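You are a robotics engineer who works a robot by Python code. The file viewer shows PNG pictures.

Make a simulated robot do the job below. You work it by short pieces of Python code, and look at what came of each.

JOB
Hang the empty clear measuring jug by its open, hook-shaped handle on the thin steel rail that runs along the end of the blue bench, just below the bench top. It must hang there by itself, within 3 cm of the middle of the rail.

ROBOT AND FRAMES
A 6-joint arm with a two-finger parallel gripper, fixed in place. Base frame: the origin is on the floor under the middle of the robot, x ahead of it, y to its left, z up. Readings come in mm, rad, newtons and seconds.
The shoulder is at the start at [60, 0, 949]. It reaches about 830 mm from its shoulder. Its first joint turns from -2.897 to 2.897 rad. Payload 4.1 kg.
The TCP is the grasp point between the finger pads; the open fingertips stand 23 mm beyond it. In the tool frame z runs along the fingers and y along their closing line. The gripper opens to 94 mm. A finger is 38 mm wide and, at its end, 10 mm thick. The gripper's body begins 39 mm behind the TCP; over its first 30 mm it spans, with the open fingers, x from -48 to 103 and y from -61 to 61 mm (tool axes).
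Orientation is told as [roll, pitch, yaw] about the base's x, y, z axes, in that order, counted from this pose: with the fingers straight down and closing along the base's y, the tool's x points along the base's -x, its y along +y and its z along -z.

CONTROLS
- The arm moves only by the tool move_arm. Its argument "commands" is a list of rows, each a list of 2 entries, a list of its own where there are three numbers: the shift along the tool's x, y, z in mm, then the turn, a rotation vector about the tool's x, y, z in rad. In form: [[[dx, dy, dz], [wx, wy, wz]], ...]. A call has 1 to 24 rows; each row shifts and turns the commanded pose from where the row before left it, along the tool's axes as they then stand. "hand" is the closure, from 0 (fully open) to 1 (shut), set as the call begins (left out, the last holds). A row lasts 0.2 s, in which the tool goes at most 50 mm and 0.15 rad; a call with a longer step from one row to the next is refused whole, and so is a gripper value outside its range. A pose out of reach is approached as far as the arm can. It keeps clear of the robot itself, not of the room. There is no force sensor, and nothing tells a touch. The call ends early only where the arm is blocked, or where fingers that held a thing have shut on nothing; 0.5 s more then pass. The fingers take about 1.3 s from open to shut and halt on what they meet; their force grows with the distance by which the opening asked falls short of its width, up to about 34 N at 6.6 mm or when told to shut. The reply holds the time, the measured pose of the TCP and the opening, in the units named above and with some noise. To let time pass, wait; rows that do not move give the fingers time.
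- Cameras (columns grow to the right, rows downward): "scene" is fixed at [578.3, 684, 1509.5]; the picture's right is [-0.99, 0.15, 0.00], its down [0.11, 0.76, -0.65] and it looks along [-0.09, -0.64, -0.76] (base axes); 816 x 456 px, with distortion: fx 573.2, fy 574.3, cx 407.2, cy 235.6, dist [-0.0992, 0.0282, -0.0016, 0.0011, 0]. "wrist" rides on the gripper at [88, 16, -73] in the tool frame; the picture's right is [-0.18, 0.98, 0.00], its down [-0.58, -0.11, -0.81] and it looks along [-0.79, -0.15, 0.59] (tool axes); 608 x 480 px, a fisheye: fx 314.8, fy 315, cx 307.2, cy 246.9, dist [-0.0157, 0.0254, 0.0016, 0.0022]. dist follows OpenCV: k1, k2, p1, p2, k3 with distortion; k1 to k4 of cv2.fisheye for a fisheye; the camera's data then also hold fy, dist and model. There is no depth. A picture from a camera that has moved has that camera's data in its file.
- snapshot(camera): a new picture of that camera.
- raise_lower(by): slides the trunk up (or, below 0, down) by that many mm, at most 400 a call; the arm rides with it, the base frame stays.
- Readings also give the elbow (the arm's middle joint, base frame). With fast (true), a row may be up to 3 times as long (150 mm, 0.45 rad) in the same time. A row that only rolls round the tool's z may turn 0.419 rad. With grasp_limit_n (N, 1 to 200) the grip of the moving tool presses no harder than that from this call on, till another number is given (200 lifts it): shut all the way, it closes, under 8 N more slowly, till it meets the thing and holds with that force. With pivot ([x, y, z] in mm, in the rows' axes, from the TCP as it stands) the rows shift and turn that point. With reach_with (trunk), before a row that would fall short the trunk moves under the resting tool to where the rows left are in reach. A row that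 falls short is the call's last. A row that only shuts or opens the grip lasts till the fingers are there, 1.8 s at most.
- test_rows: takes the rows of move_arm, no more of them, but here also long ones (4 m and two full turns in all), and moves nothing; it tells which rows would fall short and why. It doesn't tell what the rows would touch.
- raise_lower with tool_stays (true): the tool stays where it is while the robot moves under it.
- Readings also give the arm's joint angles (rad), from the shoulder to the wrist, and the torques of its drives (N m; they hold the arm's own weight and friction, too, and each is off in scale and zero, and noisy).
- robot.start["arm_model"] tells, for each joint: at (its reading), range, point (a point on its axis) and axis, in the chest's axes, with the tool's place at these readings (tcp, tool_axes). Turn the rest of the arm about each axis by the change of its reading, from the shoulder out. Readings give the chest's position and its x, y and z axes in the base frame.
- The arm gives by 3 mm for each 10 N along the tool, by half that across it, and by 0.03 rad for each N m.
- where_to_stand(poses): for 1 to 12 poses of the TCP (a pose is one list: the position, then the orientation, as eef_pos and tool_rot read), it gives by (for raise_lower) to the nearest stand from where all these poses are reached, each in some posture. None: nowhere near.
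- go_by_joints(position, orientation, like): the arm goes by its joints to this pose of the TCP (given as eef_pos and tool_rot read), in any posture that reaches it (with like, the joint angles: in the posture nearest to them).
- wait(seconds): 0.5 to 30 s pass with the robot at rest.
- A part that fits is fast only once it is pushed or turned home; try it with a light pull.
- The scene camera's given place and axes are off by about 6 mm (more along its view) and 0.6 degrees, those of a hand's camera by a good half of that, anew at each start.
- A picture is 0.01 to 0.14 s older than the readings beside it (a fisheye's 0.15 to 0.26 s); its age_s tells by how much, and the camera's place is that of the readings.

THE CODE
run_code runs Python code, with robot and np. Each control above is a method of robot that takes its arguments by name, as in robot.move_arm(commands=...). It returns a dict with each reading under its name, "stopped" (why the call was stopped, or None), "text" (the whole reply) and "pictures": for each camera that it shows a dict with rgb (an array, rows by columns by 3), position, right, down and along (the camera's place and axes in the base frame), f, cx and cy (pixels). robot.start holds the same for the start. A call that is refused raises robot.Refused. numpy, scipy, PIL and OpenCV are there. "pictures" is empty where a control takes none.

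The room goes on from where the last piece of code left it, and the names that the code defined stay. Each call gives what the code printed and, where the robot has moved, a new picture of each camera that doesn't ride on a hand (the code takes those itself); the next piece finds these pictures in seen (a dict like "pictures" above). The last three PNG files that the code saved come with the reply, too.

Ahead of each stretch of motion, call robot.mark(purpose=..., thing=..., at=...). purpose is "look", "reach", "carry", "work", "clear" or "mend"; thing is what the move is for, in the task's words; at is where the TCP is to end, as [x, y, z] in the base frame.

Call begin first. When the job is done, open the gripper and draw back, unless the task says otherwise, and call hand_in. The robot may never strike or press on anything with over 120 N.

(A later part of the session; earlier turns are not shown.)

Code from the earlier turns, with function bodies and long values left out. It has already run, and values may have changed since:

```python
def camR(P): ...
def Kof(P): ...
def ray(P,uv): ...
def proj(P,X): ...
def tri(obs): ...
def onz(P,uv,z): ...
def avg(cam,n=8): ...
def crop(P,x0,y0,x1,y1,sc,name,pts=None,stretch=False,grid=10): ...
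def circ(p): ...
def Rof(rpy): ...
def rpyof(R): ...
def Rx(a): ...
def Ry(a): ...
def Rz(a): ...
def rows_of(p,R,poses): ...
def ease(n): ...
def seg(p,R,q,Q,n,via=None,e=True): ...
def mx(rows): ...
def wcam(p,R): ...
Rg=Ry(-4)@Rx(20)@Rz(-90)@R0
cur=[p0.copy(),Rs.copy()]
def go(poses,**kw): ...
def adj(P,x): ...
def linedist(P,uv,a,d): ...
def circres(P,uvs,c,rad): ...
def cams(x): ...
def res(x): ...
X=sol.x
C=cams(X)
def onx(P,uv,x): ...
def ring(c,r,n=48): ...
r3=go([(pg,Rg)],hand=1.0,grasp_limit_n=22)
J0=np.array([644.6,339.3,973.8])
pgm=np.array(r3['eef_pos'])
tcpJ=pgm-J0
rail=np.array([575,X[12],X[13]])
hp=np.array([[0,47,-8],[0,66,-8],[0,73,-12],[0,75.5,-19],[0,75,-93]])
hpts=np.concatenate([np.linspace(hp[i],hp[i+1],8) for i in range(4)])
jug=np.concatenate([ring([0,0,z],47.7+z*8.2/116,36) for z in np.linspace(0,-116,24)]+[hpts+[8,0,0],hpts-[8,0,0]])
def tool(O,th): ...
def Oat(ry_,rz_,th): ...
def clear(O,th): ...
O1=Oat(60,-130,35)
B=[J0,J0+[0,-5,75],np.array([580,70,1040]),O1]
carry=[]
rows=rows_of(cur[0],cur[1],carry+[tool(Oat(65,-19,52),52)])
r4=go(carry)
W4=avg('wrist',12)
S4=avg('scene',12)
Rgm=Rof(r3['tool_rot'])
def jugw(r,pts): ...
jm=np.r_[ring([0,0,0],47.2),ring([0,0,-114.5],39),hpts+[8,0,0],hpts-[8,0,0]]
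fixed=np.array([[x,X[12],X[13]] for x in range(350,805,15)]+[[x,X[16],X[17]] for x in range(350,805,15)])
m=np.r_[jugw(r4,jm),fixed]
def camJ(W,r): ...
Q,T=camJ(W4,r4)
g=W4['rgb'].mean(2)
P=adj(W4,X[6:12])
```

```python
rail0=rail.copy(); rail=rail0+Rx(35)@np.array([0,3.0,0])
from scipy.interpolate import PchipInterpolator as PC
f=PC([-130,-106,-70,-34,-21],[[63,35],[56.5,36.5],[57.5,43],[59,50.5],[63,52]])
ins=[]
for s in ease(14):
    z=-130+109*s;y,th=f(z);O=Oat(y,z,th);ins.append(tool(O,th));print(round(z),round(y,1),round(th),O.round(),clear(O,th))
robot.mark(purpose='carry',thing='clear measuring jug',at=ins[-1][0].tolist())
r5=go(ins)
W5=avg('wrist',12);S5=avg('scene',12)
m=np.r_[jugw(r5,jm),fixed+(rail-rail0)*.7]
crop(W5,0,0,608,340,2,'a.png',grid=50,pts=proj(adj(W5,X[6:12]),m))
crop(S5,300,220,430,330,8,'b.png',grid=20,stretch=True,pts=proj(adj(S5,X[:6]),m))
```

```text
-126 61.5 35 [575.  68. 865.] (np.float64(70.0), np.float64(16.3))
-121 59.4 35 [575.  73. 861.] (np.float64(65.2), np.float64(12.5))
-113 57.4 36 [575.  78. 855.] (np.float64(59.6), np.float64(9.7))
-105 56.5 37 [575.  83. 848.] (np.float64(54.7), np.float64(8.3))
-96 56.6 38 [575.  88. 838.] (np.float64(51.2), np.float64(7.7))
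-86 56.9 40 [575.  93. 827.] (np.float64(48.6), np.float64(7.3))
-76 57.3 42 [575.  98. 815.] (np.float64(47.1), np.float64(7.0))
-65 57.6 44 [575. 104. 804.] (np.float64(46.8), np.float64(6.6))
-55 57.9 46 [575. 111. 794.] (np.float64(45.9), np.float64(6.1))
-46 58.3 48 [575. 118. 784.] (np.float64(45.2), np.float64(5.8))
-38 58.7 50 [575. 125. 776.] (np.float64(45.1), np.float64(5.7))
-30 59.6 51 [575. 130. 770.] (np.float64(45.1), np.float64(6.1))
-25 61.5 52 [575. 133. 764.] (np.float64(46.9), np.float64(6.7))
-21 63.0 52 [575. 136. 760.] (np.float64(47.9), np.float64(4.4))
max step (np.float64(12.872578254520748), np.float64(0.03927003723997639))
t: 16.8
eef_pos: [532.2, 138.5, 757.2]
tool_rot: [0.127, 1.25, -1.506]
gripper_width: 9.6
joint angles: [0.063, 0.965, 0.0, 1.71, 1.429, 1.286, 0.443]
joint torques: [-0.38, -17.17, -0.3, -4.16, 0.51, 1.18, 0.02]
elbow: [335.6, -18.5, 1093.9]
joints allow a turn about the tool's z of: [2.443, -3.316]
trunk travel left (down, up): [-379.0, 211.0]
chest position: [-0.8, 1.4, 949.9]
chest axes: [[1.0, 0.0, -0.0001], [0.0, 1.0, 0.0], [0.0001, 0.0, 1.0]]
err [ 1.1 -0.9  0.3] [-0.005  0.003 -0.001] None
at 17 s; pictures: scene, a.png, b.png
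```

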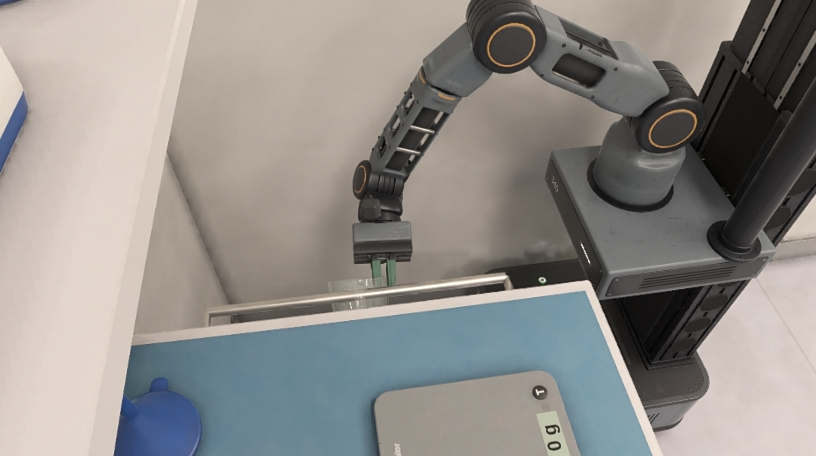

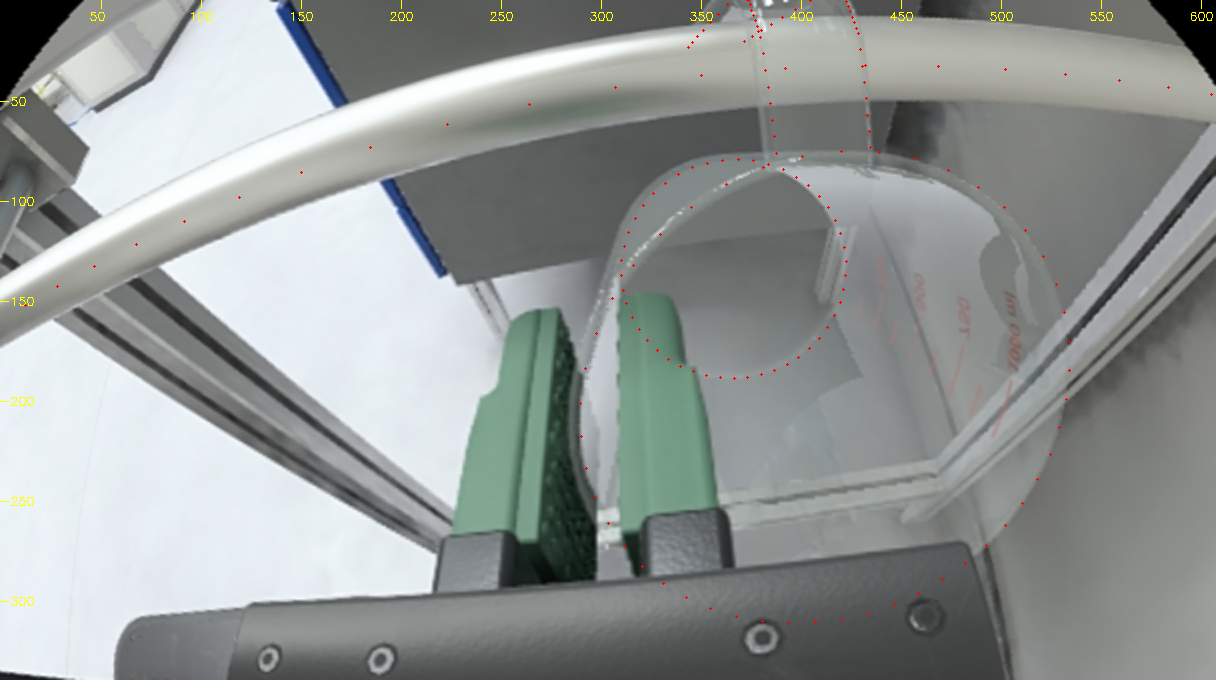

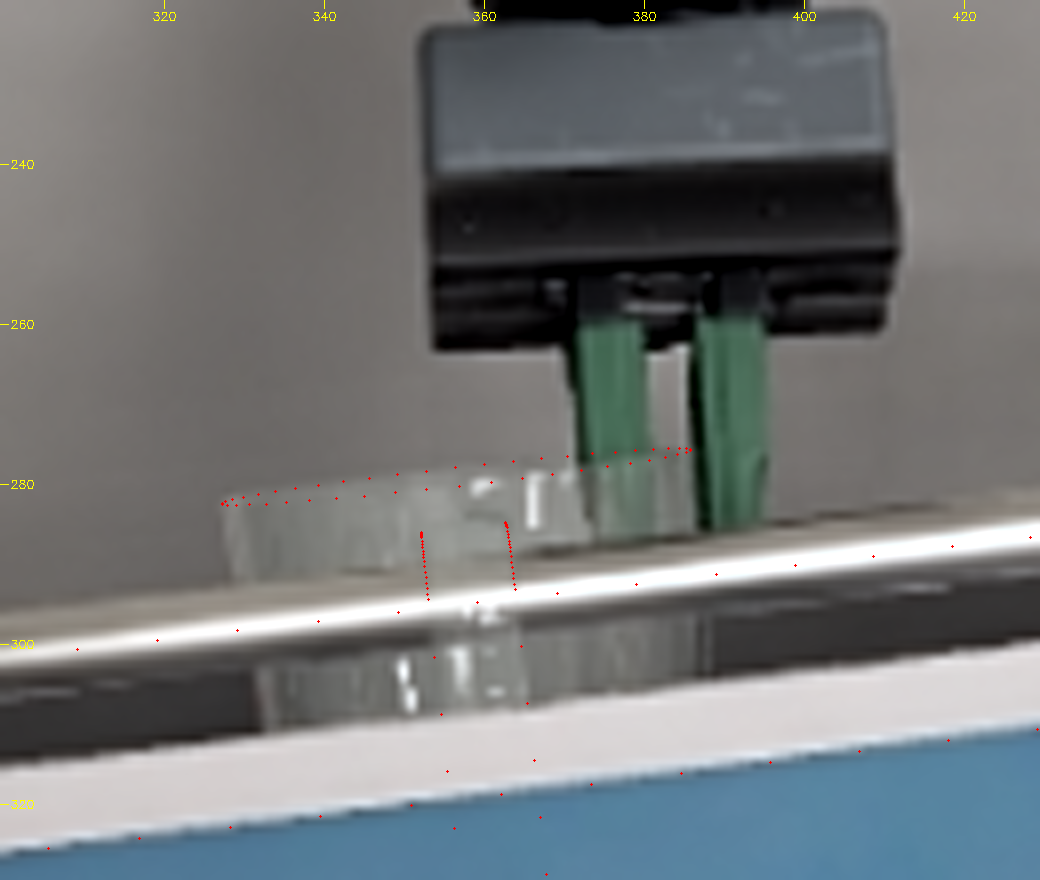

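```python
seat=tool(Oat(63.3,-18.7,52),52)
robot.mark(purpose='carry',thing='clear measuring jug',at=seat[0].tolist())
r6=go(seg(cur[0],cur[1],*seat,2))
back=seat[0]+Rx(52)@np.array([0,0,110])+[0,0,10]
robot.mark(purpose='clear',thing='clear measuring jug',at=back.tolist())
r7=go([seat],hand=0.48)
Wa=robot.snapshot(camera='wrist')['pictures']['wrist']
W7=avg('wrist',6);S7=avg('scene',6)
m=np.r_[jugw(r7,jm),fixed+(rail-rail0)*.7]
crop(Wa,0,0,608,340,2,'a.png',grid=50,pts=proj(adj(W7,X[6:12]),m))
crop(W7,0,0,608,340,2,'c.png',grid=50,pts=proj(adj(W7,X[6:12]),m))
crop(S7,300,220,430,330,8,'b.png',grid=20,stretch=True,pts=proj(adj(S7,X[:6]),m))
```

```text
max step (np.float64(1.1597413504743204), np.float64(0.0))
t: 17.5
eef_pos: [531.7, 139.3, 757.2]
tool_rot: [0.146, 1.259, -1.491]
gripper_width: 9.6
joint angles: [0.063, 0.97, 0.0, 1.709, 1.438, 1.29, 0.435]
joint torques: [-1.44, -16.07, -0.35, -4.23, 0.28, 0.75, 0.11]
elbow: [337.5, -15.1, 1097.3]
joints allow a turn about the tool's z of: [2.443, -3.316]
trunk travel left (down, up): [-379.0, 211.0]
chest position: [-1.0, 1.3, 949.9]
chest axes: [[1.0, -0.0002, 0.0001], [0.0002, 1.0, 0.0001], [-0.0001, -0.0001, 1.0]]
err [ 0.6 -1.8  1.9] [ 0.004 -0.002 -0.004] None
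max step (np.float64(0.0), np.float64(0.0))
t: 18.6
eef_pos: [530.4, 141.9, 756.2]
tool_rot: [0.14, 1.25, -1.497]
gripper_width: 48.7
joint angles: [0.059, 0.969, 0.0, 1.714, 1.438, 1.281, 0.435]
joint torques: [-0.27, -17.71, -0.39, -4.49, 0.54, 1.02, 0.07]
elbow: [338.1, -17.2, 1095.0]
joints allow a turn about the tool's z of: [2.443, -3.316]
trunk travel left (down, up): [-379.0, 211.0]
chest position: [-0.9, 1.5, 949.9]
chest axes: [[1.0, 0.0002, 0.0], [-0.0002, 1.0, -0.0001], [0.0, 0.0001, 1.0]]
err [-0.7  0.8  0.9] [-0.005 -0.001 -0.004] None
at 19 s; pictures: scene, a.png, c.png, b.png
```

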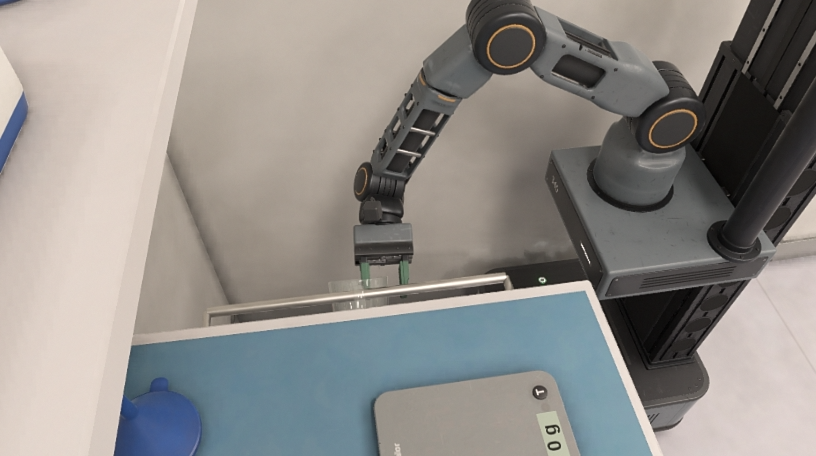

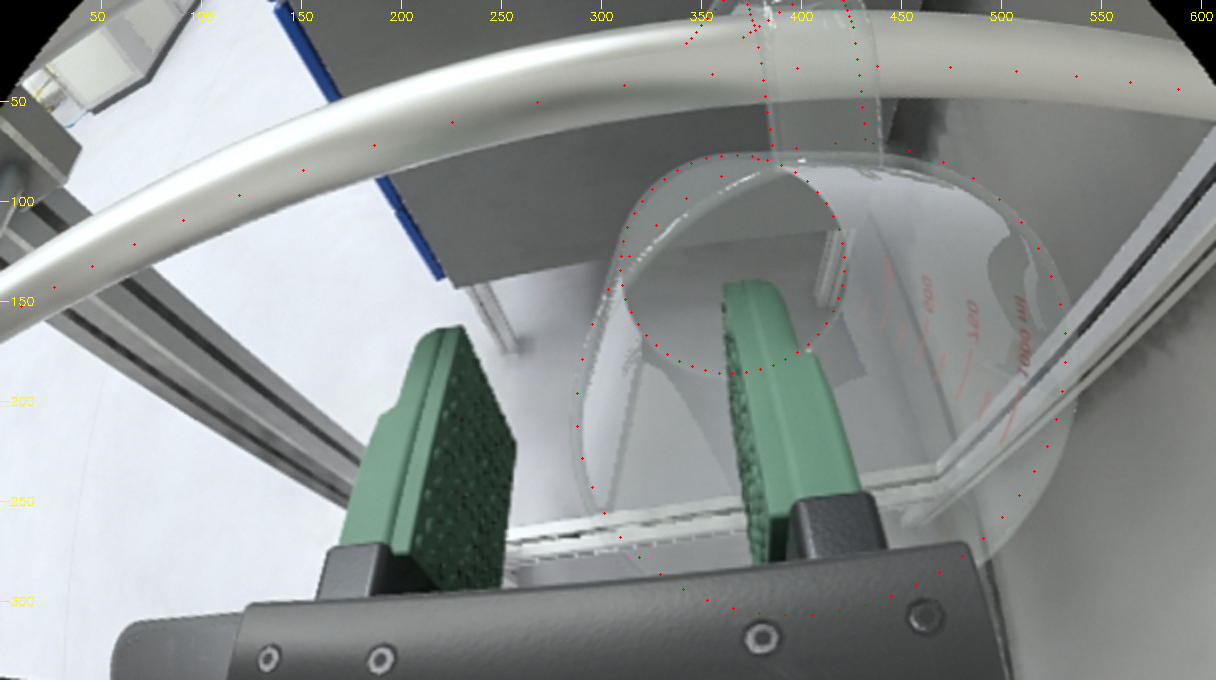

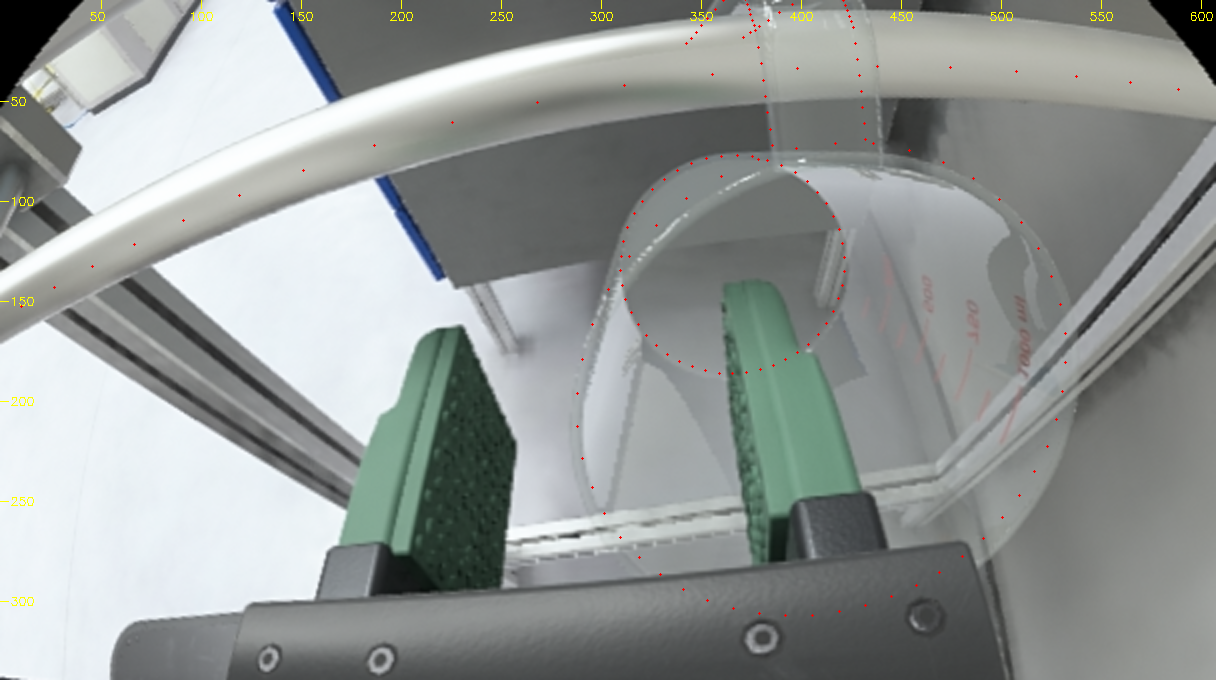

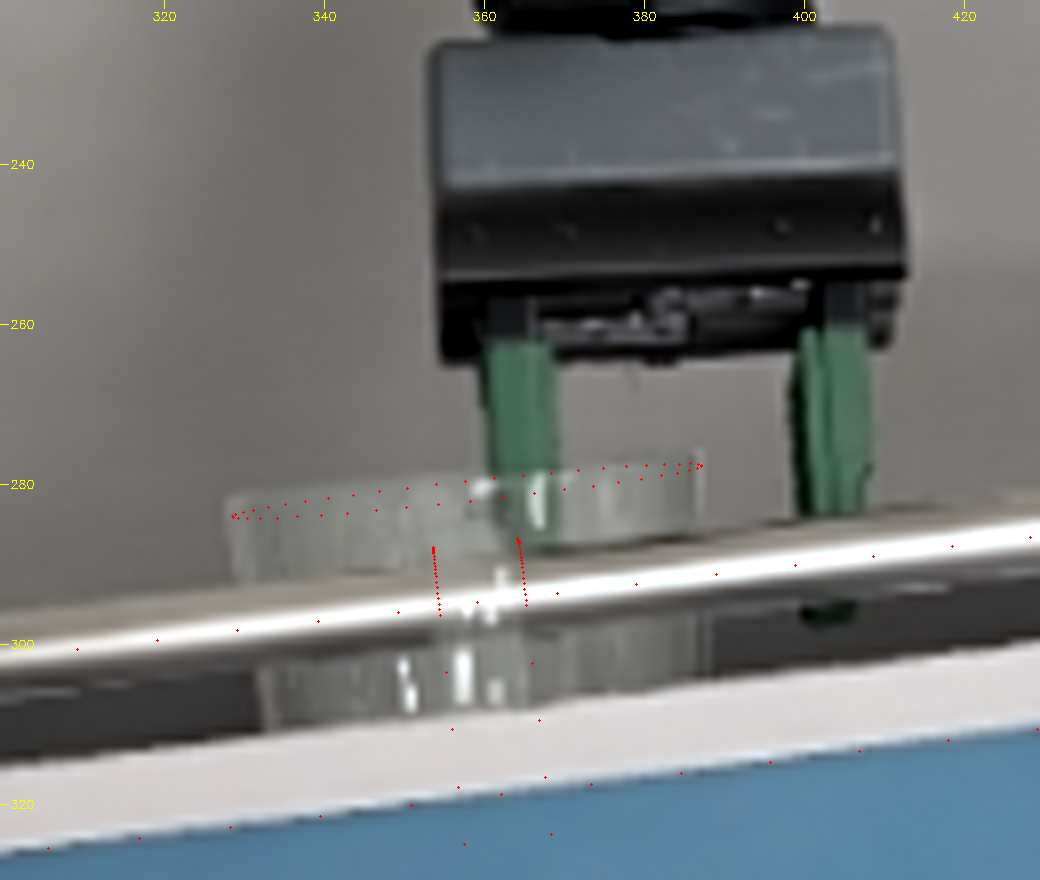

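```python
back=seat[0]+Rx(52)@np.array([0,0,140])+[0,0,10]
robot.mark(purpose='clear',thing='clear measuring jug',at=back.tolist())
r8=go(seg(cur[0],cur[1],back,seat[1],8),hand=0.0)
W8=avg('wrist',6);S8=avg('scene',6)
r9=robot.wait(seconds=2)
W9=avg('wrist',6);S9=avg('scene',6)
print('change',np.abs(W9['rgb']-W8['rgb'])[80:290,280:450].mean(),np.abs(W9['rgb']-W8['rgb'])[80:290,20:150].mean())
P=adj(S9,X[:6]);e=[onz(P,uv,795.4)[0] for uv in[(205,311.5),(506,276.5)]];print('rail ends',e,'middle',np.mean(e),'hook',onz(P,(358.7,293),805))
crop(W9,0,0,608,340,2,'a.png',grid=50)
crop(W9,270,100,440,290,6,'c.png',grid=20,stretch=True)
crop(S9,190,220,530,340,4,'b.png',grid=20)
```

```text
max step (np.float64(23.870707741793918), np.float64(0.0))
t: 20.7
eef_pos: [529.8, 30.1, 851.7]
tool_rot: [0.142, 1.25, -1.497]
gripper_width: 94.2
joint angles: [0.291, 0.763, 0.0, 1.716, 1.206, 1.45, 0.604]
joint torques: [-0.23, -16.66, -0.31, -5.64, 0.72, 1.04, 0.05]
elbow: [294.8, -72.0, 1150.2]
joints allow a turn about the tool's z of: [2.269, -3.491]
trunk travel left (down, up): [-379.0, 211.0]
chest position: [-0.8, 1.5, 949.9]
chest axes: [[1.0, 0.0, -0.0001], [0.0, 1.0, -0.0001], [0.0001, 0.0001, 1.0]]
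err [-1.3 -0.6  0.2] [-0.005 -0.001 -0.006] None
change 3.6922128851540617 5.1240374440374445
rail ends [np.float64(805.1205065673217), np.float64(348.02080081908156)] middle 576.5706536932016 hook [575.50597    192.73573897 805.        ]
at 23 s; pictures: scene, a.png, c.png, b.png
```

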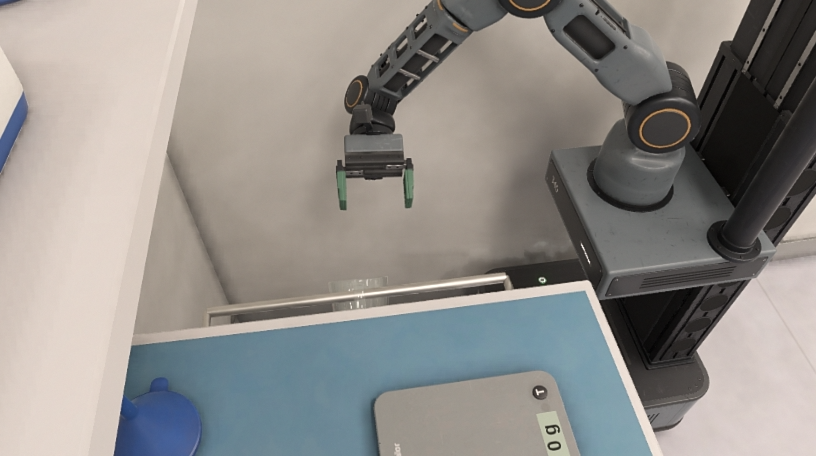

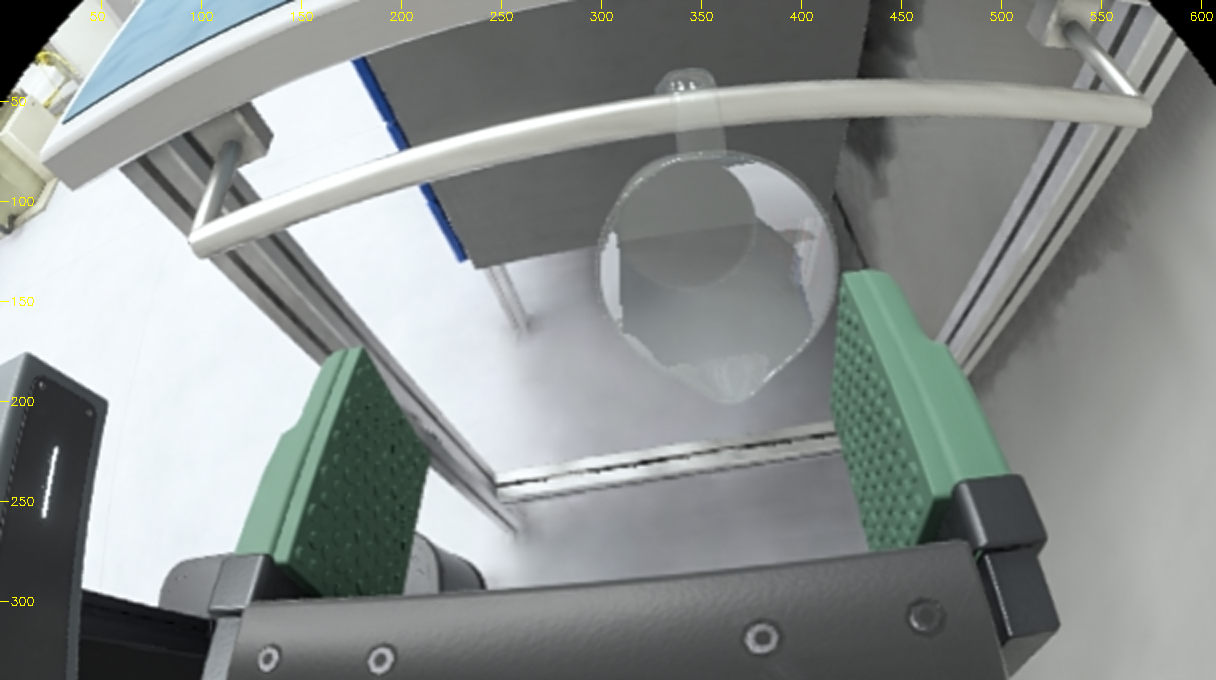

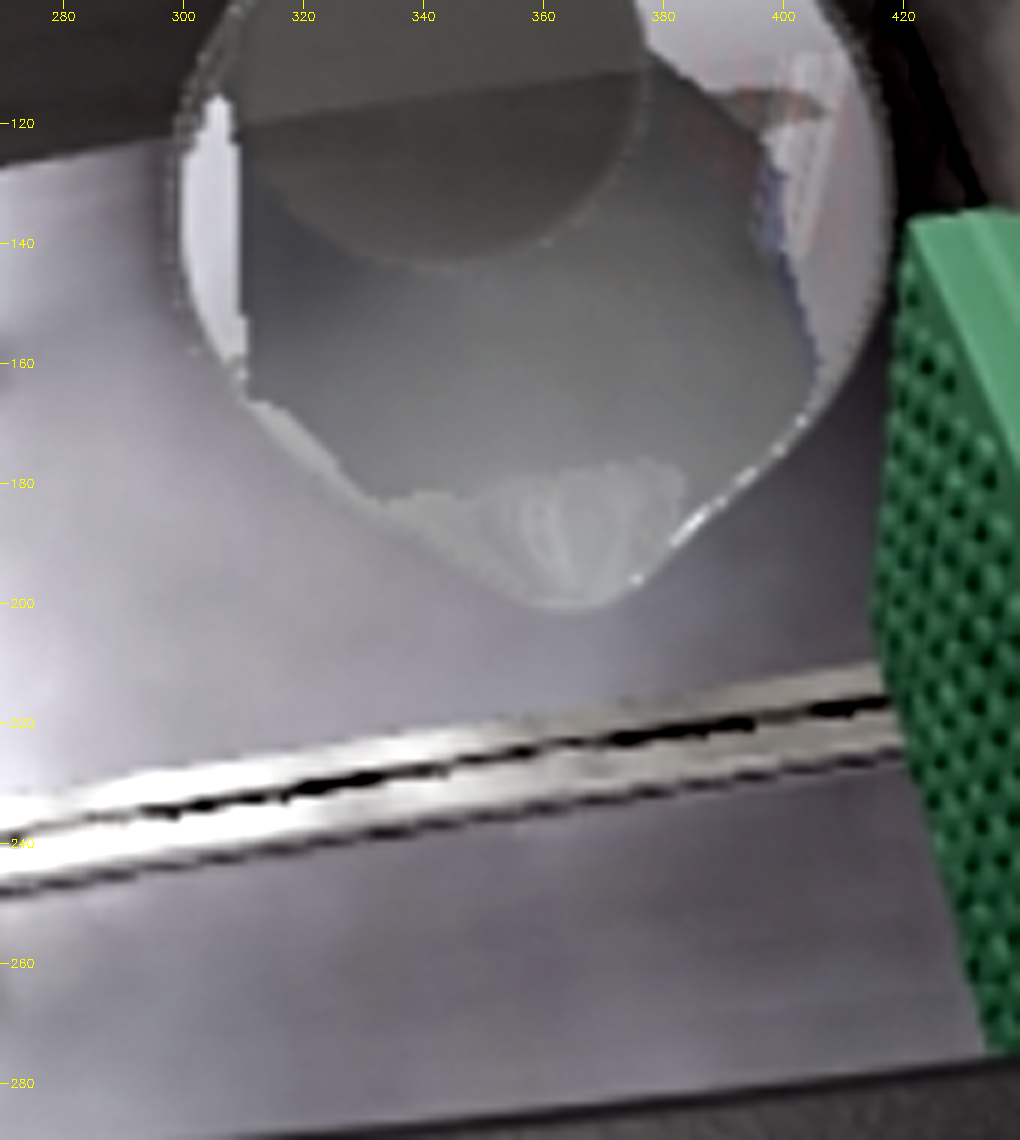

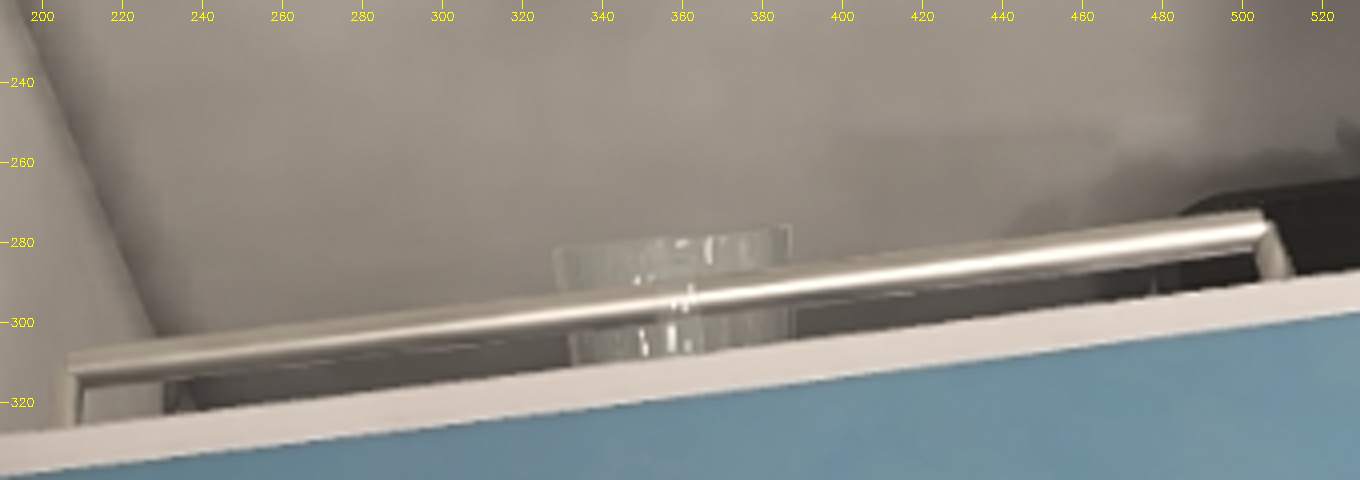

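Request:
hand_in()

```text
Handed in.
```

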